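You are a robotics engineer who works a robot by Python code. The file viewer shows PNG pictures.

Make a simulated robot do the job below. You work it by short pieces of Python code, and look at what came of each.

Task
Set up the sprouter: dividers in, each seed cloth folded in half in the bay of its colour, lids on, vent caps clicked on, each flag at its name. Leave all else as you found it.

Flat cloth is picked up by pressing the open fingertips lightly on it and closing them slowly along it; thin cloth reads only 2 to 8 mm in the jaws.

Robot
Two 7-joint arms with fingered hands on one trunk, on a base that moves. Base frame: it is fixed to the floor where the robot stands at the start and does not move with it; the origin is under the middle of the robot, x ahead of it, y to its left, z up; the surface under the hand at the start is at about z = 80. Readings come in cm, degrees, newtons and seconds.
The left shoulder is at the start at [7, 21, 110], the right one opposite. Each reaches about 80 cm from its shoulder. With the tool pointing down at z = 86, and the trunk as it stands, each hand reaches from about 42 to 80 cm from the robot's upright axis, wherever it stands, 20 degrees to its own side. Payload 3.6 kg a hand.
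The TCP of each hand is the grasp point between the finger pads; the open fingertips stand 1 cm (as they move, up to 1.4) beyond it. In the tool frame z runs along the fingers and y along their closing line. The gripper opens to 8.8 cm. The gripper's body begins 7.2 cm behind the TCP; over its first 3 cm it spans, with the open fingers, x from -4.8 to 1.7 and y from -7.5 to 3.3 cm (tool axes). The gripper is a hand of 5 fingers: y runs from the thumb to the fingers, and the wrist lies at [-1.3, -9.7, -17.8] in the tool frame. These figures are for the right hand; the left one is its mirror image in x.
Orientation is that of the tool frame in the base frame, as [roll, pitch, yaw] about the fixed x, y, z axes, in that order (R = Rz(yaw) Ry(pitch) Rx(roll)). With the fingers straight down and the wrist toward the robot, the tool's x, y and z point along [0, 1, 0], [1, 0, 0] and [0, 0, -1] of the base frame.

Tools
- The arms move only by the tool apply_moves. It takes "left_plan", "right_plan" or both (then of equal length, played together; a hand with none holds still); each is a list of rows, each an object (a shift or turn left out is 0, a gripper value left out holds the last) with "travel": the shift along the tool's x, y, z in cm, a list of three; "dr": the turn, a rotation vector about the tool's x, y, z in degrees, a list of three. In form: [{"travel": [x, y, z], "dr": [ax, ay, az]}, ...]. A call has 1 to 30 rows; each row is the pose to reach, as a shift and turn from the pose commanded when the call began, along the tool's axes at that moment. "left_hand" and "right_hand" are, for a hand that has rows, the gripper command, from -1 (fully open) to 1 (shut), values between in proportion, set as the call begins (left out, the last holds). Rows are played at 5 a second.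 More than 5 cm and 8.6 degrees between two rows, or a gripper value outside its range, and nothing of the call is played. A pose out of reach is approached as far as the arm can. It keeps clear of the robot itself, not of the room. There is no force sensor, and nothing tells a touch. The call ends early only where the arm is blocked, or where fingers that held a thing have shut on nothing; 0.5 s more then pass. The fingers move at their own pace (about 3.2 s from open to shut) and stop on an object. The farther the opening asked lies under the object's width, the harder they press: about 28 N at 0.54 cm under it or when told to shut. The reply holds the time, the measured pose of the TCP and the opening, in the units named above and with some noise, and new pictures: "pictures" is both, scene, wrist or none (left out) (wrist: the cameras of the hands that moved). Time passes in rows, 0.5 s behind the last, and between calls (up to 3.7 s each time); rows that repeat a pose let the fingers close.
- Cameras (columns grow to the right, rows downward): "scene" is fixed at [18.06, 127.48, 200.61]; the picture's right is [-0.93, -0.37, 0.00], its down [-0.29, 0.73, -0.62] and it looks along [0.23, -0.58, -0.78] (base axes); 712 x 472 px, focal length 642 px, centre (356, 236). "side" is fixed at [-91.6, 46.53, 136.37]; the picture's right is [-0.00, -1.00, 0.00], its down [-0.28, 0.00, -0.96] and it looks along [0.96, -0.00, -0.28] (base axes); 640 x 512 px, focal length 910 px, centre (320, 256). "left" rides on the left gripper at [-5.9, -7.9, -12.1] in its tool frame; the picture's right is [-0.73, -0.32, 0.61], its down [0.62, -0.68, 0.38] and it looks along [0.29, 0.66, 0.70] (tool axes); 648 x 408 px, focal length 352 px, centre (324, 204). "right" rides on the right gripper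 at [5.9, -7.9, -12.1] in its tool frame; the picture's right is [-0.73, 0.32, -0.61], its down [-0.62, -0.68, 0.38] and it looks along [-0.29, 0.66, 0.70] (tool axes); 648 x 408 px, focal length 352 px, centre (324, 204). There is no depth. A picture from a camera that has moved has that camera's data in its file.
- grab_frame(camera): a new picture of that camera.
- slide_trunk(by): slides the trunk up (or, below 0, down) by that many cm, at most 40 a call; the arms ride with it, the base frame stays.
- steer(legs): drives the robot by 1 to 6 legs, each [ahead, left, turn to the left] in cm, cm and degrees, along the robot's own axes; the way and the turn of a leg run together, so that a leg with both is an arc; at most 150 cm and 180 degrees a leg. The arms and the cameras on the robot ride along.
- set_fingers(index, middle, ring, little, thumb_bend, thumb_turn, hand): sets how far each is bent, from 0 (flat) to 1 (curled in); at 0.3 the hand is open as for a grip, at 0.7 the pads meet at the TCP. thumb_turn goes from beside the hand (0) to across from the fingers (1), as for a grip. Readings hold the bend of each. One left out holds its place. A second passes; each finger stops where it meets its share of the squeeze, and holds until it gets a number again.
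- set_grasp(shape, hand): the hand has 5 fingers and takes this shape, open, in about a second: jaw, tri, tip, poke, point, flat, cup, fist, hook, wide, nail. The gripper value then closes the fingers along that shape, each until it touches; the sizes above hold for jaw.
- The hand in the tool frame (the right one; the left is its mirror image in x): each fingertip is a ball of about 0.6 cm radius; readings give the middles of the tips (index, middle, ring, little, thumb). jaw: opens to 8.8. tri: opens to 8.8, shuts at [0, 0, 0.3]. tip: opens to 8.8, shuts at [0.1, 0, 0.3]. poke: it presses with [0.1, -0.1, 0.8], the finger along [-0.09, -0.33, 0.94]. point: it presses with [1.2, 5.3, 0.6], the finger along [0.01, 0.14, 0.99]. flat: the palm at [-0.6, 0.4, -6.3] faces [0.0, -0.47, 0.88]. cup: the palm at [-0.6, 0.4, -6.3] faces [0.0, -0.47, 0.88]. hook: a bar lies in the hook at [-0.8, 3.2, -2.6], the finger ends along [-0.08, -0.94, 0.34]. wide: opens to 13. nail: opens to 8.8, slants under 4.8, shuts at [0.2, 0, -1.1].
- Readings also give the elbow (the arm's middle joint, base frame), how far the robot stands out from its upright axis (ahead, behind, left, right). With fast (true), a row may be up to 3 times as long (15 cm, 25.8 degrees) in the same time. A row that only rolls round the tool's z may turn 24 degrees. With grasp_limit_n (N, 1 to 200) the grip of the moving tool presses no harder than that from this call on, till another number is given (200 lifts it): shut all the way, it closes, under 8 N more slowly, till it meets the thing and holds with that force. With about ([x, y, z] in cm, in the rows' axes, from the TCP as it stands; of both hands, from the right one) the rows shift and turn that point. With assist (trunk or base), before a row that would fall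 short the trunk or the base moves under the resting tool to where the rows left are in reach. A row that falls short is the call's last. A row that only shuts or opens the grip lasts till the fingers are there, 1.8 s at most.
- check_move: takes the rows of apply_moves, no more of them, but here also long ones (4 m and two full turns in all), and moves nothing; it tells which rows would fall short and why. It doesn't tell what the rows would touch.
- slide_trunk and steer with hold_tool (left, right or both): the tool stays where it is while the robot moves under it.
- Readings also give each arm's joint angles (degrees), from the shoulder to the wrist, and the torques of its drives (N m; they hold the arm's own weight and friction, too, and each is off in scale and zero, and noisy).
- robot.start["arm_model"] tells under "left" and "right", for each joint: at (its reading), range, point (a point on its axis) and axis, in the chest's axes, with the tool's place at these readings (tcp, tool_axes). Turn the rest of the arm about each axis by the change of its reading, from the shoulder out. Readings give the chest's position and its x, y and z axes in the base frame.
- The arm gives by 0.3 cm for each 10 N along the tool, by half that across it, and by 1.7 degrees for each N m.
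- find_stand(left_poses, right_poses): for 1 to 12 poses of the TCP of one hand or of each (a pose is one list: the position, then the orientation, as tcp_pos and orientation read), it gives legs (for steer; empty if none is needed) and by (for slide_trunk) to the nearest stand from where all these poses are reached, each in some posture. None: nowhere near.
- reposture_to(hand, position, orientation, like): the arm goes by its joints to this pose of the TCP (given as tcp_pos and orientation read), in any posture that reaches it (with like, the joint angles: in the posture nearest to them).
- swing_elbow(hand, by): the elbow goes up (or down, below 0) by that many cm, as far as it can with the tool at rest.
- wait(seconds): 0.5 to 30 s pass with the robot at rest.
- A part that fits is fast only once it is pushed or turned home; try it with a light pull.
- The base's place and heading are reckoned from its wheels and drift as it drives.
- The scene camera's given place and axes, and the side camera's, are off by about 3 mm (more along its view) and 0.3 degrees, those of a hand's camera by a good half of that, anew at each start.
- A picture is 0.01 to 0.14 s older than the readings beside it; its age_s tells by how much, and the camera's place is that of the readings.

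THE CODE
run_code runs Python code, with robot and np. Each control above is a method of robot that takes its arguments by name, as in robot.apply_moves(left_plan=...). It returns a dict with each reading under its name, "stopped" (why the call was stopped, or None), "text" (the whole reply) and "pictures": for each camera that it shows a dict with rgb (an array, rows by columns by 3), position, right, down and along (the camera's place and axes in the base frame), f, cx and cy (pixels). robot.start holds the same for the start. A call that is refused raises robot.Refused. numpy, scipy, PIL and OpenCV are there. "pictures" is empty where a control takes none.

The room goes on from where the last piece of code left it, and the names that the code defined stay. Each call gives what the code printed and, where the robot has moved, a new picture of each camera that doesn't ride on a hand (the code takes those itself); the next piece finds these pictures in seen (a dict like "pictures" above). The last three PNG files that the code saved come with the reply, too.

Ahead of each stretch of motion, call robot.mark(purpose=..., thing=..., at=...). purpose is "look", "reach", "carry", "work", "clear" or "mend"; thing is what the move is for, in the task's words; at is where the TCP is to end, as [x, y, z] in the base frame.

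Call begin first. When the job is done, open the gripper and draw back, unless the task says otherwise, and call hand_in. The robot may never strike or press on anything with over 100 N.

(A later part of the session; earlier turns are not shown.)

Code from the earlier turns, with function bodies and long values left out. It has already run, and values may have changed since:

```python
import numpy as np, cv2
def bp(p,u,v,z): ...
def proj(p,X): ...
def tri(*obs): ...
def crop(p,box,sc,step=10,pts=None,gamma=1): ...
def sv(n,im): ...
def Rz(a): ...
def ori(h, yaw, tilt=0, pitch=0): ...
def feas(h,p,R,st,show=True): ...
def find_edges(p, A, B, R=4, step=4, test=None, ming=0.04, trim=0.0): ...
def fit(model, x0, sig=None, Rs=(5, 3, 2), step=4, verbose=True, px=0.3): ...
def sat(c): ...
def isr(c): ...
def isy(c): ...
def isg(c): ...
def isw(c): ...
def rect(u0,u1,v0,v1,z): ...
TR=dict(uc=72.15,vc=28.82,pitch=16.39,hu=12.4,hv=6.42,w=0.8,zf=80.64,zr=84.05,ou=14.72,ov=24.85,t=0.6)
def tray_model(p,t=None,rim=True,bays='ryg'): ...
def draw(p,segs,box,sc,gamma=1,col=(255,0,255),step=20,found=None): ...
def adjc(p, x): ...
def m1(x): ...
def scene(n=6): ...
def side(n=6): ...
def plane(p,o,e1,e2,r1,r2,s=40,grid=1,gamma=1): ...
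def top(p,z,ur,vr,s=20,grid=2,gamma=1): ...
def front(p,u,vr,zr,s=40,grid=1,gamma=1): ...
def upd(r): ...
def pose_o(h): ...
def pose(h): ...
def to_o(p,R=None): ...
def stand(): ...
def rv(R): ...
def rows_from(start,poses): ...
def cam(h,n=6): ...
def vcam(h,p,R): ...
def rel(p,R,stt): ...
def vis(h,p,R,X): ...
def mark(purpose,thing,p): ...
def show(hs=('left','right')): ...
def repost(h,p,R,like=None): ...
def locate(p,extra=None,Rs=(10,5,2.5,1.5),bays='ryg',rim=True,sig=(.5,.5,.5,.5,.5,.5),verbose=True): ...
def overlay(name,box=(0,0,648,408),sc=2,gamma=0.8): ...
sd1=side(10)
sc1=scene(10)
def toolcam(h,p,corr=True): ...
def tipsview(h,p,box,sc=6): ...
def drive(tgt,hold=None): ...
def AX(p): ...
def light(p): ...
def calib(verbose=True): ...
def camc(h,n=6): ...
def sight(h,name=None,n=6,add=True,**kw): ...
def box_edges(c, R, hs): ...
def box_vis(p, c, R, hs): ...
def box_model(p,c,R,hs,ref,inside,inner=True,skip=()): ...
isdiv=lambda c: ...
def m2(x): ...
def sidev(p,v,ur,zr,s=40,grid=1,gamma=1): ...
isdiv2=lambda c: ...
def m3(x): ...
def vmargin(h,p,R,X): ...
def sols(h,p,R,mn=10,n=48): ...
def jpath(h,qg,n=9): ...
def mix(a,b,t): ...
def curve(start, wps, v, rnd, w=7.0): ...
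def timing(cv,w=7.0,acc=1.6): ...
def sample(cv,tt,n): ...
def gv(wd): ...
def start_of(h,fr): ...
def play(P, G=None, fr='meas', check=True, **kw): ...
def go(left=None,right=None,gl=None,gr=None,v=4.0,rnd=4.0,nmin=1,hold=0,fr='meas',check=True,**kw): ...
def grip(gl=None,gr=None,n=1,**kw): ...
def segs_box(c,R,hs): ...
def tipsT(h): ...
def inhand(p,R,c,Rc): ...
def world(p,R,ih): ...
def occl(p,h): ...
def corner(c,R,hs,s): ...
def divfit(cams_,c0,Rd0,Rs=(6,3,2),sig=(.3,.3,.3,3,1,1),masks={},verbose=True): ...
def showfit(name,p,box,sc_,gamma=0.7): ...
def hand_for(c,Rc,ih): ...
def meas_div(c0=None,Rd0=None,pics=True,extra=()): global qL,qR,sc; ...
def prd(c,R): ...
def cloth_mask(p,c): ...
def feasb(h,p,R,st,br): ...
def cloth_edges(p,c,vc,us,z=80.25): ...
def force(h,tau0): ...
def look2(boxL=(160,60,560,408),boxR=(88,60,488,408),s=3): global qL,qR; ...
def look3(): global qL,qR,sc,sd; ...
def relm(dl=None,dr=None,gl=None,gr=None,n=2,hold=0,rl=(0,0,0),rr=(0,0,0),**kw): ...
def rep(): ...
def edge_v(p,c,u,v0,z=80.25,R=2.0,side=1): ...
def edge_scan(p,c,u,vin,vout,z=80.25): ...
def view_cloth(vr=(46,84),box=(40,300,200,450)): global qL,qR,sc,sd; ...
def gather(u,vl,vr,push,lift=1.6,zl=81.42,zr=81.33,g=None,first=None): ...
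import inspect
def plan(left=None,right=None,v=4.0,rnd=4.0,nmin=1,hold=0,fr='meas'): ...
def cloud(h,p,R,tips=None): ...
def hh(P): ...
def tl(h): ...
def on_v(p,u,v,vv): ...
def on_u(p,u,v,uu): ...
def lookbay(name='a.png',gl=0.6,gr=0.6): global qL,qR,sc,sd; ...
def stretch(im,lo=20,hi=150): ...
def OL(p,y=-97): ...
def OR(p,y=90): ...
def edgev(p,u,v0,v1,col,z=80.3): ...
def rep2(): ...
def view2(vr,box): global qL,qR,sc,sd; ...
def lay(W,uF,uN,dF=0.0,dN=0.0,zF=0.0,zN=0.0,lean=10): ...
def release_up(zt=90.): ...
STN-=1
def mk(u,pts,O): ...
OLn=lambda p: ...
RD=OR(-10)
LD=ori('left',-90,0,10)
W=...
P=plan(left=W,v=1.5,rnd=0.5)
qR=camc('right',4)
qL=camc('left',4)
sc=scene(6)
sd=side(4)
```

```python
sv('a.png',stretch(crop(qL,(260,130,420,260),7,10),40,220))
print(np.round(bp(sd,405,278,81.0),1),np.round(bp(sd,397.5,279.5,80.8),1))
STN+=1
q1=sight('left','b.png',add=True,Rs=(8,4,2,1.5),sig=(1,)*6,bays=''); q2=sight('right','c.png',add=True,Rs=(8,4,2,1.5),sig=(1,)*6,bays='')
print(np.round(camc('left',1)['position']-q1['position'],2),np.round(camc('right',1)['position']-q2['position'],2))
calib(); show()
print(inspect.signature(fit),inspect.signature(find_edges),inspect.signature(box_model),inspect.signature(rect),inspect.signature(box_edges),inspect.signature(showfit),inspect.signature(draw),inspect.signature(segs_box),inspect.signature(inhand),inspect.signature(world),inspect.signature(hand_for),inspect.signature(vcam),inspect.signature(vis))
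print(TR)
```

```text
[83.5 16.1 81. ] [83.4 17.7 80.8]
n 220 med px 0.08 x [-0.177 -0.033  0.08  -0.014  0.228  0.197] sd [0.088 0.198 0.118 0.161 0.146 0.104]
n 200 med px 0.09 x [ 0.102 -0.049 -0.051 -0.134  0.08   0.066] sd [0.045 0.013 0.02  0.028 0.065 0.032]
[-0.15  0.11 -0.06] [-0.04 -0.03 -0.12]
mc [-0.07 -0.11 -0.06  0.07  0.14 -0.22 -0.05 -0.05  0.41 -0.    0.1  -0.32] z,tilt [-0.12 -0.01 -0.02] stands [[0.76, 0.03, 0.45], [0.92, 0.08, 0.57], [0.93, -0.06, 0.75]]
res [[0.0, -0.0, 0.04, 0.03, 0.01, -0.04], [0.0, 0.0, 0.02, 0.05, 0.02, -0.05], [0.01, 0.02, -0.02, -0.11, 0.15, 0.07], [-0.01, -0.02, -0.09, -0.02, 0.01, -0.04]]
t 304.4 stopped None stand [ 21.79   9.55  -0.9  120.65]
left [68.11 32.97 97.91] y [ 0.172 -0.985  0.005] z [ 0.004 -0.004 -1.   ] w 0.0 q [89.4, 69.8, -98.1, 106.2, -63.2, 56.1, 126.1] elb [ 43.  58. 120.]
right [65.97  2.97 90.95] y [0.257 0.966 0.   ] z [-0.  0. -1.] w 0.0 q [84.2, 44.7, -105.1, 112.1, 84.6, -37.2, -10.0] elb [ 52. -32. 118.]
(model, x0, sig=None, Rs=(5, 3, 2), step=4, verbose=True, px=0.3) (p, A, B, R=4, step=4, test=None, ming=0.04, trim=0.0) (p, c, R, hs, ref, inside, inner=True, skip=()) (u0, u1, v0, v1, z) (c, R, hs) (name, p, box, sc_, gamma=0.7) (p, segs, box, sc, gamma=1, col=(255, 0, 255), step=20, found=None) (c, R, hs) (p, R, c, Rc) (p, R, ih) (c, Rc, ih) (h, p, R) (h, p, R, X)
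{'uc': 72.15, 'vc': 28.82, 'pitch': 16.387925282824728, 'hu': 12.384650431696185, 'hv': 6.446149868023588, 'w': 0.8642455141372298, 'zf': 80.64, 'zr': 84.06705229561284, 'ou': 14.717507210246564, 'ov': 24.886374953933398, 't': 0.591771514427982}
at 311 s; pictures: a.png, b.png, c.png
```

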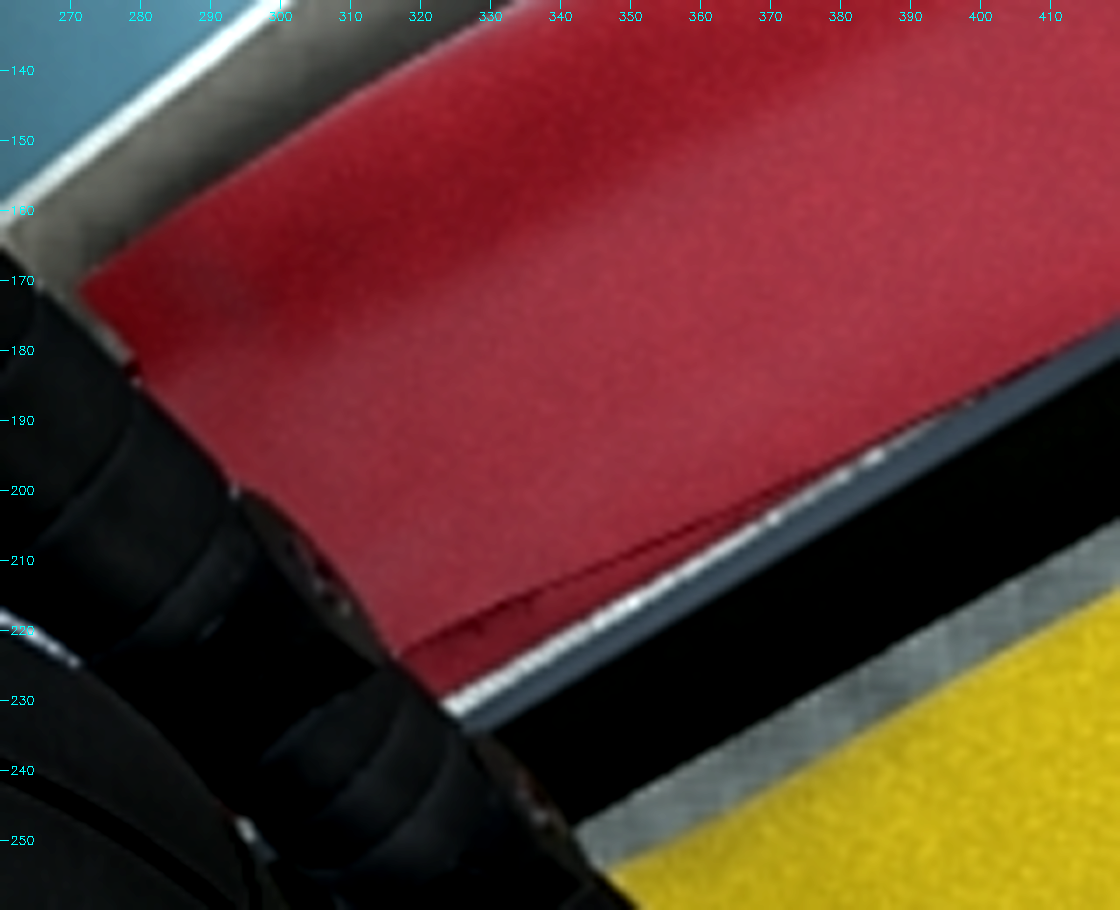

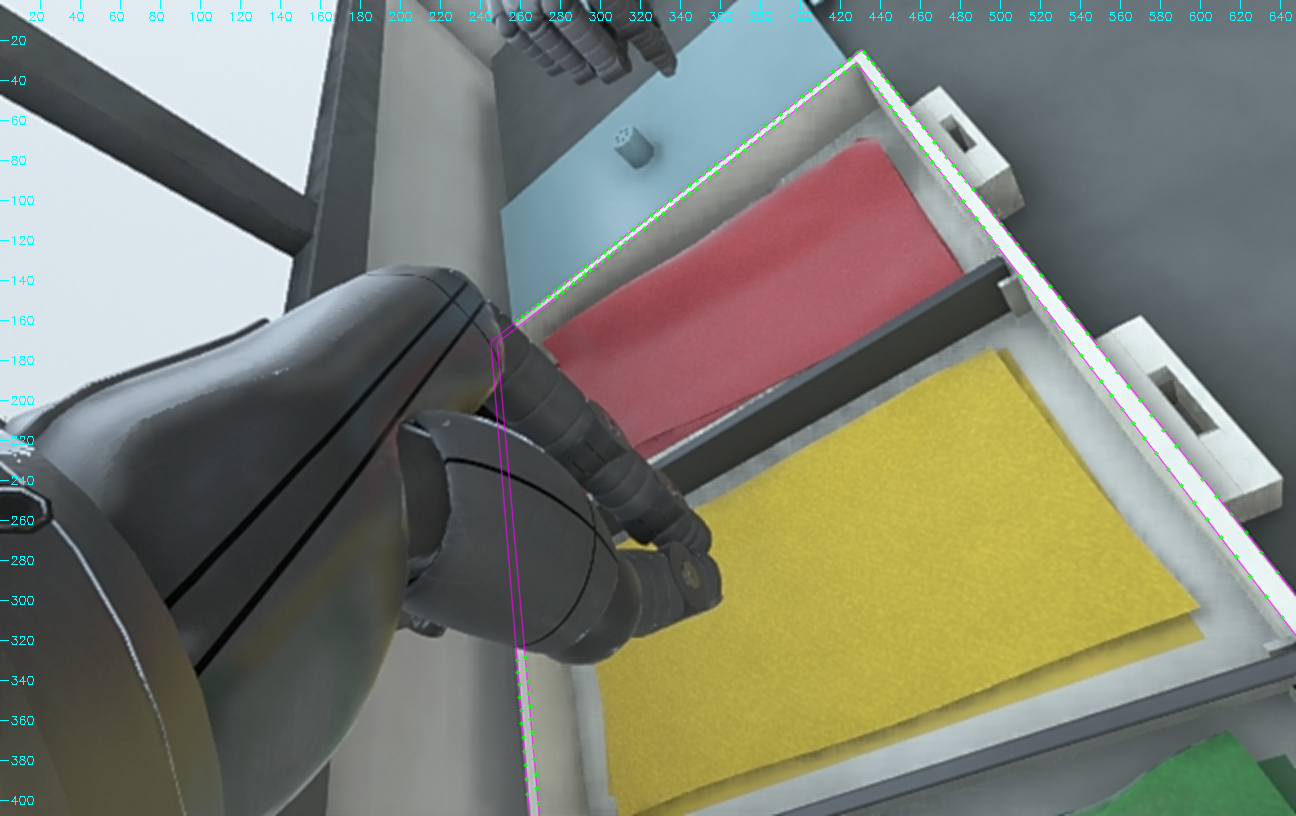

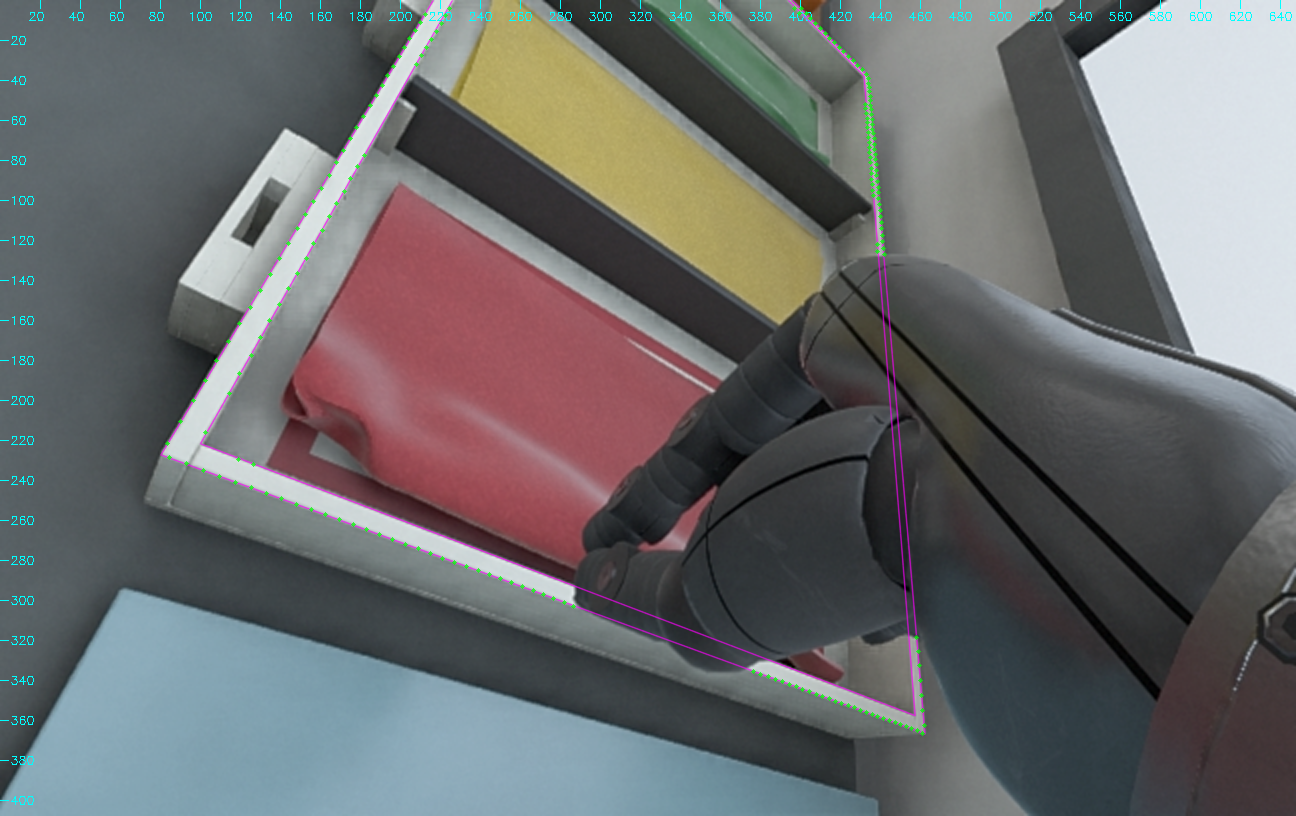

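```python
import inspect
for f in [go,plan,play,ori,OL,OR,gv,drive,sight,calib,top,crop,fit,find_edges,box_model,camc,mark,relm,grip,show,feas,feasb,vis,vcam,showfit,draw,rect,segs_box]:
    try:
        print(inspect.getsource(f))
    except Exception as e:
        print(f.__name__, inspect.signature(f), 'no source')
sc=scene('sc_now'); sd=side('sd_now'); cr=camc('right','cr_now'); cl=camc('left','cl_now')
```

```text
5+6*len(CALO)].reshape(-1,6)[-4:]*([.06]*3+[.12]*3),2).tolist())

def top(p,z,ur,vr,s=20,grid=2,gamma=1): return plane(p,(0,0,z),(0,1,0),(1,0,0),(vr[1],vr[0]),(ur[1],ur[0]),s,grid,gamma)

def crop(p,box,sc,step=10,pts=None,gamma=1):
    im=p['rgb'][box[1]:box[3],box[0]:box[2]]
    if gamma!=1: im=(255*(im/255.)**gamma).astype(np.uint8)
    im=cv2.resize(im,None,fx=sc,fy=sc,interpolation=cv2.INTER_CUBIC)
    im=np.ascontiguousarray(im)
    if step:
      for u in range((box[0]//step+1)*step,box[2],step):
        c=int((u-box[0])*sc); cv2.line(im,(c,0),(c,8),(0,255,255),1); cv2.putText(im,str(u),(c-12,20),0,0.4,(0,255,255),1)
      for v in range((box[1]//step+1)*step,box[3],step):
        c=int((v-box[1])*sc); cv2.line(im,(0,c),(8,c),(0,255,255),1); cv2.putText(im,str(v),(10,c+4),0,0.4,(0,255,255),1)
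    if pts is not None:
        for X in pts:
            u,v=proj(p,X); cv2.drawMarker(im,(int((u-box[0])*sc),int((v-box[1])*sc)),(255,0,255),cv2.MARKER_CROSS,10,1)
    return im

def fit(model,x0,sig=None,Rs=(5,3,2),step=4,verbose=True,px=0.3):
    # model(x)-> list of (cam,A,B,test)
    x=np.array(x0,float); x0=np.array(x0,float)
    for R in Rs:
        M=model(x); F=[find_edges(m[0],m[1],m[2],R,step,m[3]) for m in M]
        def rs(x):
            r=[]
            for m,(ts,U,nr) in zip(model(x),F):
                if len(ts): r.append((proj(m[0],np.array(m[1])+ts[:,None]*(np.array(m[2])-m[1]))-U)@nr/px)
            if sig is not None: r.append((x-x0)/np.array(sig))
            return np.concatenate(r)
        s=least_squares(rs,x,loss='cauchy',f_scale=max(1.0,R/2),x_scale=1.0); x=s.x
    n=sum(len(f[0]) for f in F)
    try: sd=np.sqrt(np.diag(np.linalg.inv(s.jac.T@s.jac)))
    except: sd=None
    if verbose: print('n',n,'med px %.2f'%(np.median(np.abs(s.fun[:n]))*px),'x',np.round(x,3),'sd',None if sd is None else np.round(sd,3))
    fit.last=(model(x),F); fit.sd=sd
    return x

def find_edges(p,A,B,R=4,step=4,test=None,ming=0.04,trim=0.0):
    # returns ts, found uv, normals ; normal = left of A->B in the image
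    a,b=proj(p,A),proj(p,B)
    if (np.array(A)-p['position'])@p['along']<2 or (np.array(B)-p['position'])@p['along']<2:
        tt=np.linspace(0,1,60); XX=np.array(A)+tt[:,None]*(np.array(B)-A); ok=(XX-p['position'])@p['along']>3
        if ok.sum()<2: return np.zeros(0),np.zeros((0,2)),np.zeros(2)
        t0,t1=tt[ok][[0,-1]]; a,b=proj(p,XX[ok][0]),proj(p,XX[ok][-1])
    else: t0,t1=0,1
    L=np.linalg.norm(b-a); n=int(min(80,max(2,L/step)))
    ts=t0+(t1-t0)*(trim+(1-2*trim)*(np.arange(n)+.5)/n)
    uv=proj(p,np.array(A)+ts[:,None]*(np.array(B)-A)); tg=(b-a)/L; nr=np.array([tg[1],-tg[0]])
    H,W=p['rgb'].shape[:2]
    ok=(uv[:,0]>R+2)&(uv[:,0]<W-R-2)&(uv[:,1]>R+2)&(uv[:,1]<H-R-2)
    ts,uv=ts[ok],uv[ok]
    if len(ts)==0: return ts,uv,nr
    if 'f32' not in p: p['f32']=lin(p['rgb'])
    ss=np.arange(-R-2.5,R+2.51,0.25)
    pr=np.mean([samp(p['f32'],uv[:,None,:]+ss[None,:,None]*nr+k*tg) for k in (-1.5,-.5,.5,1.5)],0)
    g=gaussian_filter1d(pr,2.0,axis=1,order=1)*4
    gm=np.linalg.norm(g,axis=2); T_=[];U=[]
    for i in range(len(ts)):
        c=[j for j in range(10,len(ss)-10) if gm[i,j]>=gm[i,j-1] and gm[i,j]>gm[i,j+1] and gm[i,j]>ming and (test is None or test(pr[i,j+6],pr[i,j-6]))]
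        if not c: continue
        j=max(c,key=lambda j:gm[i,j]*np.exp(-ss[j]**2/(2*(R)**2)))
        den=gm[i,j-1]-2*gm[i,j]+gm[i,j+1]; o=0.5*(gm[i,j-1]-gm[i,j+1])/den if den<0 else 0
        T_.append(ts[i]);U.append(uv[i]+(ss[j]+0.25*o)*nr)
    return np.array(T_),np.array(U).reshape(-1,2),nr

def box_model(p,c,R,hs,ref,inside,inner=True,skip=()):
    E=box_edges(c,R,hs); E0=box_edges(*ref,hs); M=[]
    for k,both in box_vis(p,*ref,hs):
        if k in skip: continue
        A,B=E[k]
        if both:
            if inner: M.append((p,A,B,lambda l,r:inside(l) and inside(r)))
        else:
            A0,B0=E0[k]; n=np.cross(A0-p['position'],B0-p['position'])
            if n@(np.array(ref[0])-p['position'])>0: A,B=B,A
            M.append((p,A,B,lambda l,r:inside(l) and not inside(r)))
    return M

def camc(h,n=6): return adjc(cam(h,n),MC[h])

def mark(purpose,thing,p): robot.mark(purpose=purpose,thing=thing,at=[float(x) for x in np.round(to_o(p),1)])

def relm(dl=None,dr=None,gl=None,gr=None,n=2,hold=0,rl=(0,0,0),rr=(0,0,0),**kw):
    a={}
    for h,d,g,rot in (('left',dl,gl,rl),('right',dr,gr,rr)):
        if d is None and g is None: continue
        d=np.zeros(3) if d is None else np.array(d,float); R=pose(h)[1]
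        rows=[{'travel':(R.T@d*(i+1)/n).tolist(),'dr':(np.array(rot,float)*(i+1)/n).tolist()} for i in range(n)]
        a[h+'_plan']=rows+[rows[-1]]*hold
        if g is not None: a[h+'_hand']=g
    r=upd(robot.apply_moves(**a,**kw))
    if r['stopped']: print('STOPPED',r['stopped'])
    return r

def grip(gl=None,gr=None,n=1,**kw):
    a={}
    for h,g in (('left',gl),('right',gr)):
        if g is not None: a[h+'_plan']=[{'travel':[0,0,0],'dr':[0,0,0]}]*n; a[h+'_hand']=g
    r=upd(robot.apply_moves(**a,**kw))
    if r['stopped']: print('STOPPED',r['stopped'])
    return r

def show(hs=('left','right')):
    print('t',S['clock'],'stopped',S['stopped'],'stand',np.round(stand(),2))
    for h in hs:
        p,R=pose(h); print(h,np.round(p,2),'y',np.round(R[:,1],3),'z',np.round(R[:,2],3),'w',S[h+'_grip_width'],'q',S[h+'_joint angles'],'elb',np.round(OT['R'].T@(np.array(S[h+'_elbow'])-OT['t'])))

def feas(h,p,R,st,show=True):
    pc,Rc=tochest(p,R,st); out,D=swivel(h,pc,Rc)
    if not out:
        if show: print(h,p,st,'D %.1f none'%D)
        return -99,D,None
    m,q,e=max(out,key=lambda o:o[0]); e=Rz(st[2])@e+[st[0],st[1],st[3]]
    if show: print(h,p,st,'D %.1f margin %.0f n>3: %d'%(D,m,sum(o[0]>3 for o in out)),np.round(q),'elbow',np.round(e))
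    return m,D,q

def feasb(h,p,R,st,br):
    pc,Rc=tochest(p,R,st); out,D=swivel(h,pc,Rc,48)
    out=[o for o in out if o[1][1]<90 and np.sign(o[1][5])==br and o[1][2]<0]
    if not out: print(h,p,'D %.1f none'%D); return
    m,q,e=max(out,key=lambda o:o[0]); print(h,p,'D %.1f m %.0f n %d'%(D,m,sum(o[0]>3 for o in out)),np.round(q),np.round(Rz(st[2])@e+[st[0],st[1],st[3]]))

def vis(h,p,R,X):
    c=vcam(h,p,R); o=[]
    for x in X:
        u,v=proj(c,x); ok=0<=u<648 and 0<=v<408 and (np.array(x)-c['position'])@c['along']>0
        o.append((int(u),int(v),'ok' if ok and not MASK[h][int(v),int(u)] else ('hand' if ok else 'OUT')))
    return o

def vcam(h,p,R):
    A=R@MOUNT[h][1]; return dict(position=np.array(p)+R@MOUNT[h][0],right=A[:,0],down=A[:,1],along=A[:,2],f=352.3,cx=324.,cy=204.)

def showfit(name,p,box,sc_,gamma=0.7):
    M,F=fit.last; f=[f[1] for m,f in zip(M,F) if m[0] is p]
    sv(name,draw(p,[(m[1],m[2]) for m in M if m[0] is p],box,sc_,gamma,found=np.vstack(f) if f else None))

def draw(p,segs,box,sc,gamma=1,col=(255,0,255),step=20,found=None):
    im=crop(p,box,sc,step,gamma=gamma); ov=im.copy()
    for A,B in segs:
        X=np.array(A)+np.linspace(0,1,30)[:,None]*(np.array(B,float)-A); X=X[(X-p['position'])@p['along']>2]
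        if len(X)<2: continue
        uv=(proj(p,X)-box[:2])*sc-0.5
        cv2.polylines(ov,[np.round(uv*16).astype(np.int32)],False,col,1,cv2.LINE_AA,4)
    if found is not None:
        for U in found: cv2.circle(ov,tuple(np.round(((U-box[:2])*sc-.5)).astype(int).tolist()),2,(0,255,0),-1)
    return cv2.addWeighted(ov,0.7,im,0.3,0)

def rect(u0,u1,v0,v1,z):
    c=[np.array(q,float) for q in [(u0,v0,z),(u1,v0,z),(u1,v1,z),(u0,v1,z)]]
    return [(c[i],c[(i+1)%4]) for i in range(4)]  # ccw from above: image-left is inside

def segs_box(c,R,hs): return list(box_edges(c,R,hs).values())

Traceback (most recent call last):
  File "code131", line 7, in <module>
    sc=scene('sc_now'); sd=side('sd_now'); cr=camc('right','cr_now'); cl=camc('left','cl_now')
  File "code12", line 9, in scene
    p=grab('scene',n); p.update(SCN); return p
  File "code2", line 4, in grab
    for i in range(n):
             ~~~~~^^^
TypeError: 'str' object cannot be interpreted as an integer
at 311 s; pictures: none, as the robot has not moved
```

```python
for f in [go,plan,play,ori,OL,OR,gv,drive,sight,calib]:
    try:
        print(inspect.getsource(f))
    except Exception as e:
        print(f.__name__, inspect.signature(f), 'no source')
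sc=scene(8); sd=side(8); cr=camc('right',6); cl=camc('left',6)
sv('a',crop(sc,(0,0,712,472),2,50)); sv('b',crop(cr,(0,0,648,408),2,50)); sv('c',crop(cl,(0,0,648,408),2,50))
```

```text
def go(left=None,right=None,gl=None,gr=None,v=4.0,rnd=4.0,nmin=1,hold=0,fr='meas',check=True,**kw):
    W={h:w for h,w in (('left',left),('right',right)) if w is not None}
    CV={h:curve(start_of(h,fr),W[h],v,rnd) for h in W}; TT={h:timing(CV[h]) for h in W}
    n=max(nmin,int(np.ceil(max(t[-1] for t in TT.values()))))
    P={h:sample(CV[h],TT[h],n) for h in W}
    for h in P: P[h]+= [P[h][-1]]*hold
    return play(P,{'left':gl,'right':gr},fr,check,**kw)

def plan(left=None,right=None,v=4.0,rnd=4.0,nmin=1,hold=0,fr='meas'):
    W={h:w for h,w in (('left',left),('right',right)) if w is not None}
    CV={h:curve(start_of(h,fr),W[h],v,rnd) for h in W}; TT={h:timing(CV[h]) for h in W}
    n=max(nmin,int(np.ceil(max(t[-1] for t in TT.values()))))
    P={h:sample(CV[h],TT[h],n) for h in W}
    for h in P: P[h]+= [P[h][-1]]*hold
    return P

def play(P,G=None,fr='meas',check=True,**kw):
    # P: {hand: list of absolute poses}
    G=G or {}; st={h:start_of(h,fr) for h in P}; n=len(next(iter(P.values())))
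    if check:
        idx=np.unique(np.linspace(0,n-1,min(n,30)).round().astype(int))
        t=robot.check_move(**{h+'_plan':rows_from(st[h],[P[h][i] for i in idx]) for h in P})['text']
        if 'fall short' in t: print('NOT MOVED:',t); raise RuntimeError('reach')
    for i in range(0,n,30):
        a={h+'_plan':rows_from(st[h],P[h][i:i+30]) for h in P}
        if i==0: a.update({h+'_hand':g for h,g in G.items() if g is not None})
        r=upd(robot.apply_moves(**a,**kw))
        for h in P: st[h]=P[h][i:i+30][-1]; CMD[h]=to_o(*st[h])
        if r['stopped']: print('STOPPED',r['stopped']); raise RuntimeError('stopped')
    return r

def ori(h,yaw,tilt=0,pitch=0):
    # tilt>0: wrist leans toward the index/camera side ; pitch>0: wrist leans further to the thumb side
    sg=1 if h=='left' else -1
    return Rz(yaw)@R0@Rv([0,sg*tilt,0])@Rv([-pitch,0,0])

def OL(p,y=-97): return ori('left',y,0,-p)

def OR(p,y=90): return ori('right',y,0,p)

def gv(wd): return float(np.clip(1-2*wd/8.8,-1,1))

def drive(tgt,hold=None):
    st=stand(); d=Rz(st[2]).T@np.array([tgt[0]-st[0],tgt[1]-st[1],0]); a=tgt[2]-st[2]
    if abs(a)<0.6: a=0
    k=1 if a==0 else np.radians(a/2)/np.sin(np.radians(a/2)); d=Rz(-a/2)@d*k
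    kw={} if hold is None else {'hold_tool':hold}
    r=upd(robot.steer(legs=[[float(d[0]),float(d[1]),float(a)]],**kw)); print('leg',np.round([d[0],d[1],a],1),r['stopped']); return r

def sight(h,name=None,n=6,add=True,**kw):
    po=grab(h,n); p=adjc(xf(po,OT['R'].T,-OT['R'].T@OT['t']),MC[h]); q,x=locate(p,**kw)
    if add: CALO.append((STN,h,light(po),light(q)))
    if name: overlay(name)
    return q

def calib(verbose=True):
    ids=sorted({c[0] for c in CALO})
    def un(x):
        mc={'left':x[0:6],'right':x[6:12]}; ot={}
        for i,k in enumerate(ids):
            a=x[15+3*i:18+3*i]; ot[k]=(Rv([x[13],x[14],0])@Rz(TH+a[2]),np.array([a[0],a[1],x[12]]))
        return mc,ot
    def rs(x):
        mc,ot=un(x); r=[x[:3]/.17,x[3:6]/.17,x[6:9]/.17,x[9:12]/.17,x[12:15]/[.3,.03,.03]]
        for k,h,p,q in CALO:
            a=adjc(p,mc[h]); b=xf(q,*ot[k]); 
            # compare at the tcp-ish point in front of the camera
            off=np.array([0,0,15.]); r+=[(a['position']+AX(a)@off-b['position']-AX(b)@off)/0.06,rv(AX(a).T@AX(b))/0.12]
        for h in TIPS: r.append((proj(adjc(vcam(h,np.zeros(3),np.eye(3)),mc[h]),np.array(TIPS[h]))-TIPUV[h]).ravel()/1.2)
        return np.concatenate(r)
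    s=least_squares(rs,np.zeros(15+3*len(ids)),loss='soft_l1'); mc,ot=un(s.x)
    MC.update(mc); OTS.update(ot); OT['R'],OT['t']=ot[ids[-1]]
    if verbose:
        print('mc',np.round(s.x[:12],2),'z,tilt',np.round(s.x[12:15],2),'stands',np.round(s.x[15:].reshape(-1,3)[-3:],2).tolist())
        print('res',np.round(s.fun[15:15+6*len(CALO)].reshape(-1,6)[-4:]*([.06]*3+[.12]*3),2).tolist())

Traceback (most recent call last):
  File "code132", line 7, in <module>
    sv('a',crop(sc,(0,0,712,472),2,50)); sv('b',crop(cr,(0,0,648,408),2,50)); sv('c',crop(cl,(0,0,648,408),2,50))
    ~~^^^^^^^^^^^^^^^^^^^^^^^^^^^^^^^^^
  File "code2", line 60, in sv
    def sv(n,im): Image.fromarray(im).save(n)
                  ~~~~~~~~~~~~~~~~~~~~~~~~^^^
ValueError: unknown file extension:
at 316 s; pictures: none, as the robot has not moved
```

```python
sv('a.png',crop(sc,(0,0,712,472),2,50)); sv('b.png',crop(cr,(0,0,648,408),2,50)); sv('c.png',crop(cl,(0,0,648,408),2,50)); show()
```

```text
t 304.4 stopped None stand [ 21.79   9.55  -0.9  120.65]
left [68.11 32.97 97.91] y [ 0.172 -0.985  0.005] z [ 0.004 -0.004 -1.   ] w 0.0 q [89.4, 69.8, -98.1, 106.2, -63.2, 56.1, 126.1] elb [ 43.  58. 120.]
right [65.97  2.97 90.95] y [0.257 0.966 0.   ] z [-0.  0. -1.] w 0.0 q [84.2, 44.7, -105.1, 112.1, 84.6, -37.2, -10.0] elb [ 52. -32. 118.]
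at 316 s; pictures: a.png, b.png, c.png
```

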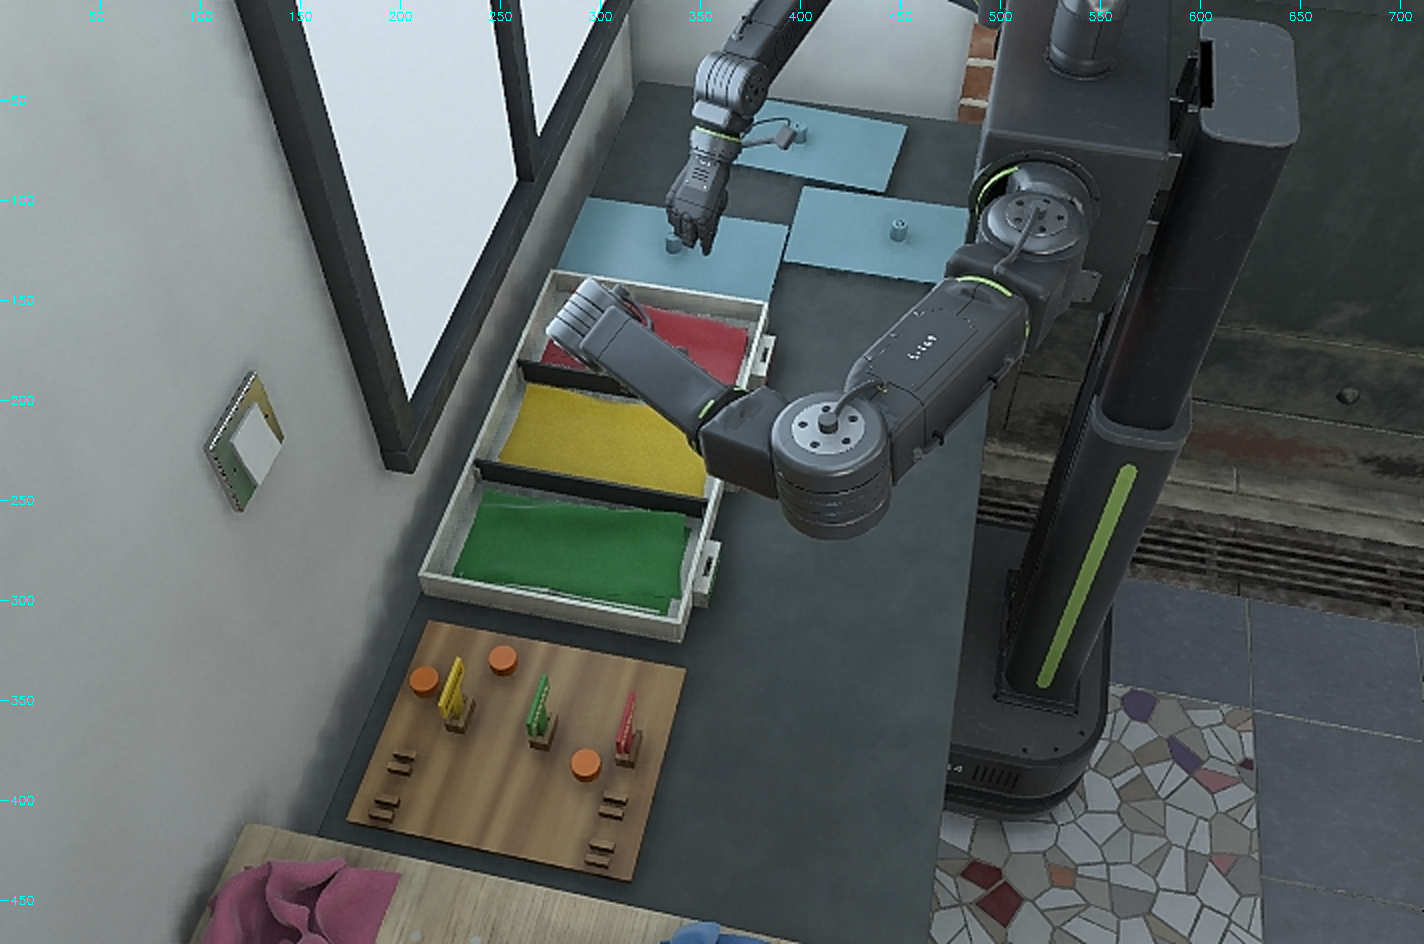

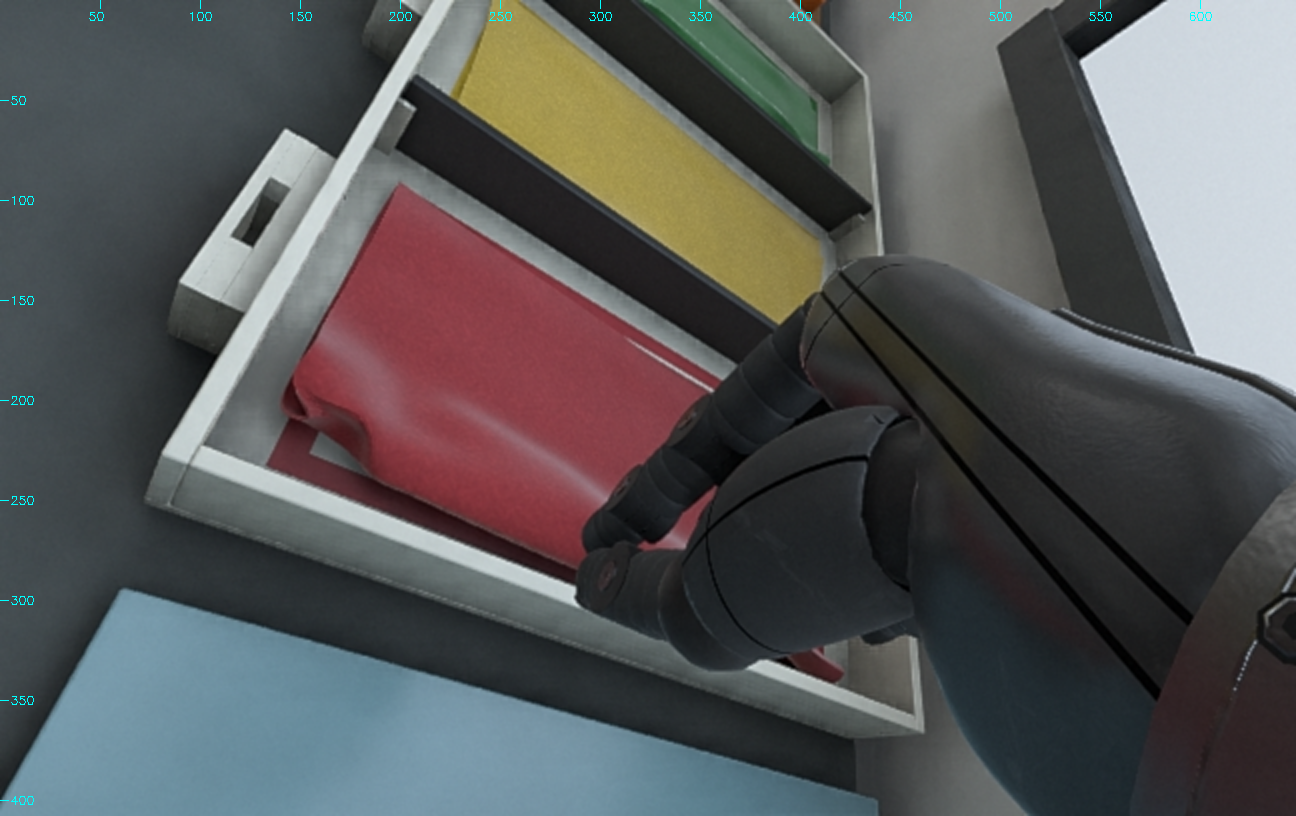

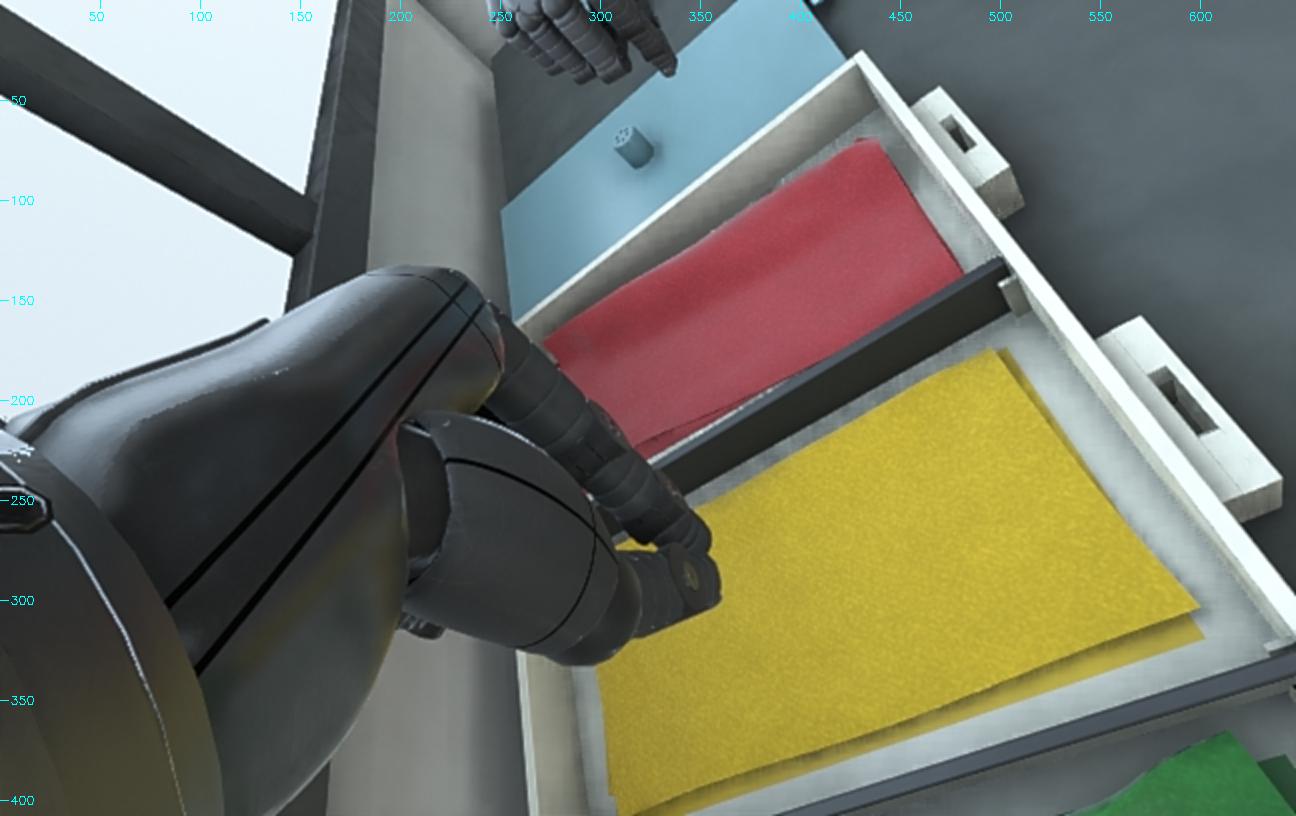

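```python
sv('a.png',crop(sd,(0,0,640,512),2,50)); 
for X in [(72.64,-6.43,81),(42.9,-15.5,81),(60.1,-34,81)]: print(proj(sd,np.array(X)))
sv('b.png',crop(sd1,(400,250,640,400),6,20,gamma=0.7))
sv('c.png',crop(cl,(240,0,440,170),6,20))
```

```text
[534.41817707 289.64211306]
[659.213421   345.24266681]
[704.51491466 303.71267699]
at 316 s; pictures: a.png, b.png, c.png
```

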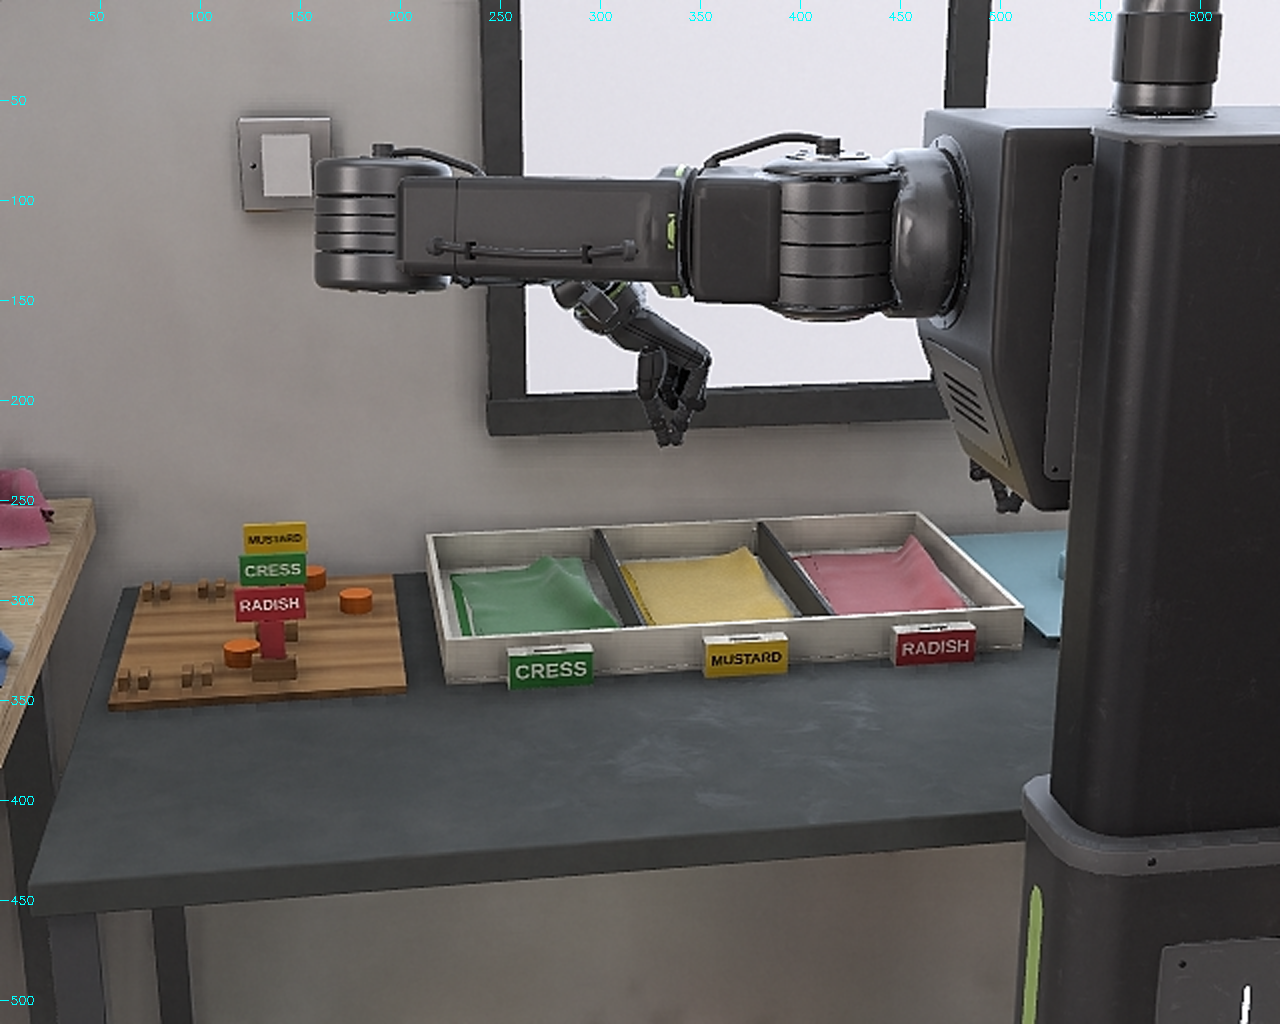

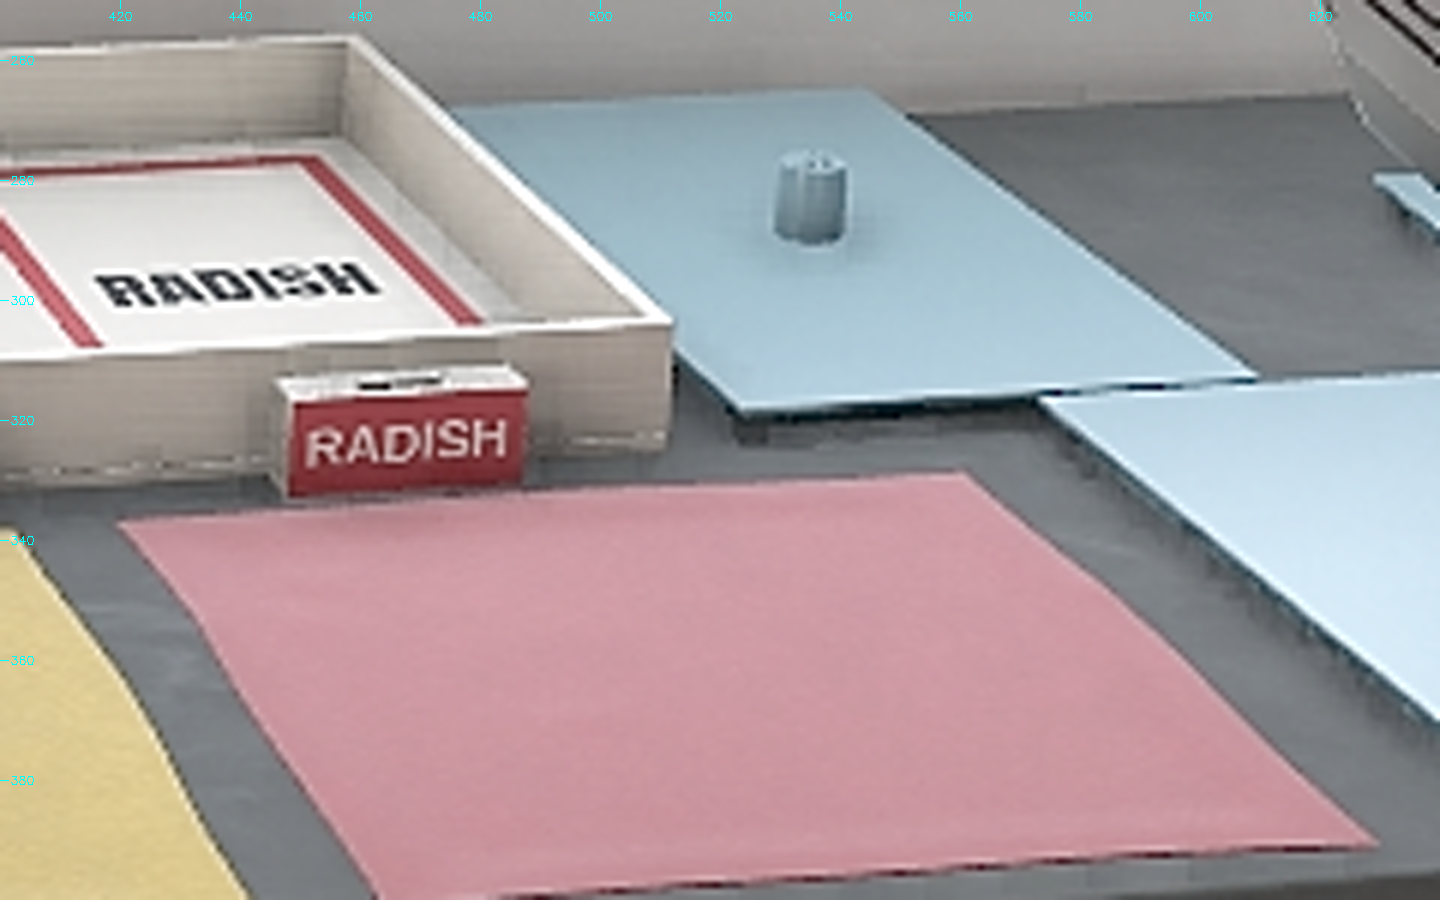

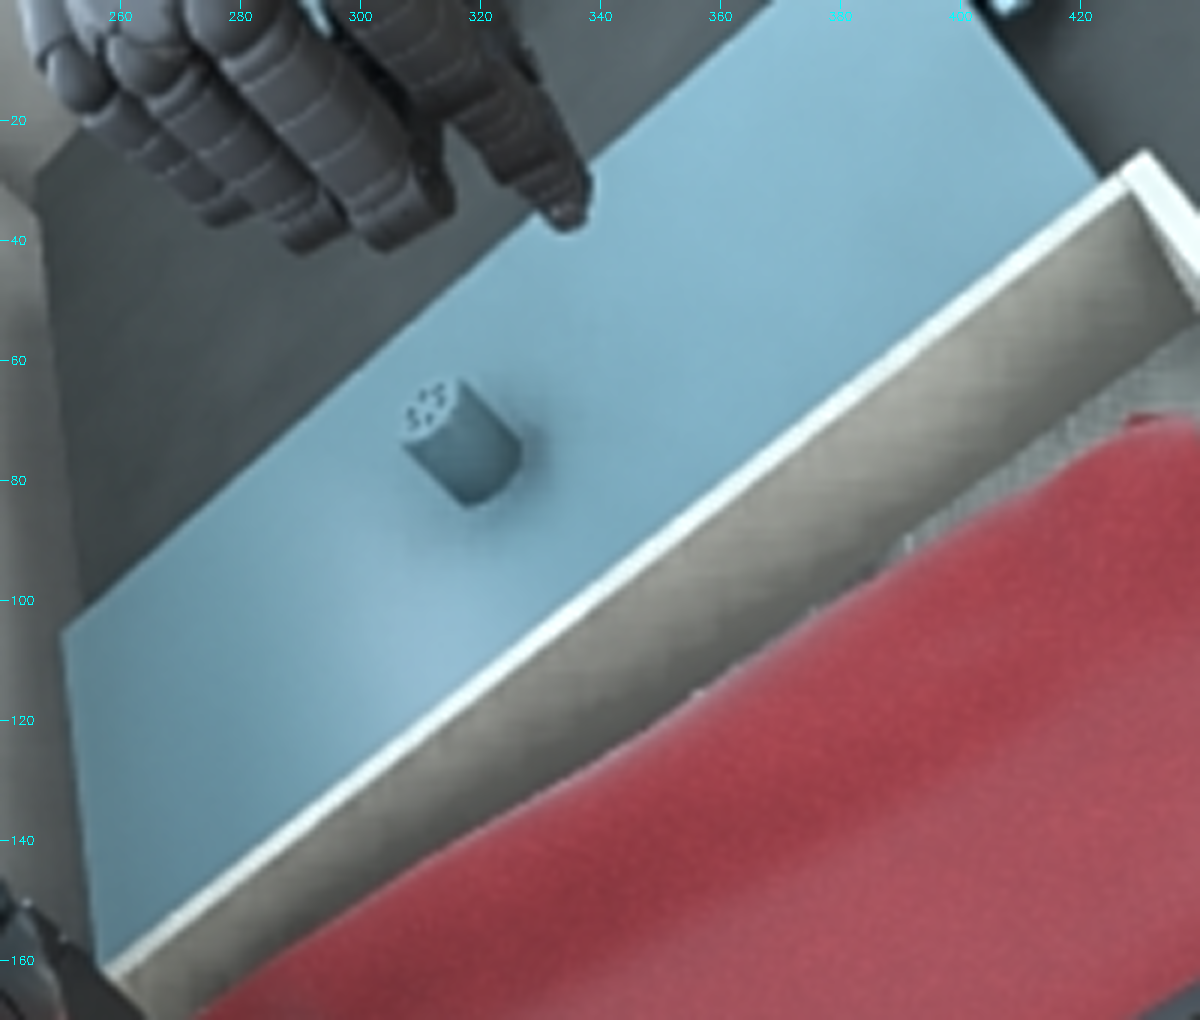

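```python
def isb(c): return c[2]>1.25*c[0] and c[1]>1.15*c[0] and c[2]>0.08
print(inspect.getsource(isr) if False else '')
def lid_edges(c,R,hu,hv):
    q=[np.array(c)+R@np.array(x) for x in [(-hu,-hv,0),(hu,-hv,0),(hu,hv,0),(-hu,hv,0)]]
    return [(q[i],q[(i+1)%4]) for i in range(4)]   # 0: right side (v-), 1: far, 2: left side (v+), 3: near
def lid_model(p,c,R,hu=14.65,hv=8.1,which=(0,1,2,3)):
    E=lid_edges(c,R,hu,hv); return [(p,E[k][0],E[k][1],lambda l,r:isb(l) and l.sum()>r.sum()*1.15 or (isb(l) and not isb(r))) for k in which]
def m(x):
    c=x[:3]; R=Rz(x[3]); a=dict(hu=x[4],hv=x[5])
    return lid_model(sc,c,R,which=(0,1,3),**a)+lid_model(sc1,c,R,which=(0,1,3),**a)+lid_model(sd1,c,R,which=(0,1,3),**a)+lid_model(cl,c,R,which=(0,1,3),**a)+lid_model(cr,c,R,which=(1,2,3),**a)
x=fit(m,[72.64,-6.43,81.03,0,14.65,8.1],sig=[1,1,.1,3,.5,.5],Rs=(5,3,2,1.5))
showfit('a.png',cl,(240,0,440,170),6); showfit('b.png',cr,(0,250,500,408),3); showfit('c.png',sc,(270,90,410,160),10)
# knob top
print(bp(cl,311.5,67.8,83.5),bp(sd1,535,277.5,83.5),tri((cl,311.5,67.8),(sd1,535,277.5)))
```

```text
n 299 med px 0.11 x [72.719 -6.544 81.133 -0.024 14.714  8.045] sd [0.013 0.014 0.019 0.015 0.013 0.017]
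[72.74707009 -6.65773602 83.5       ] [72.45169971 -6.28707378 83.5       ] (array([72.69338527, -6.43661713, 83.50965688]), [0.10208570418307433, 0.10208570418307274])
at 316 s; pictures: a.png, b.png, c.png
```

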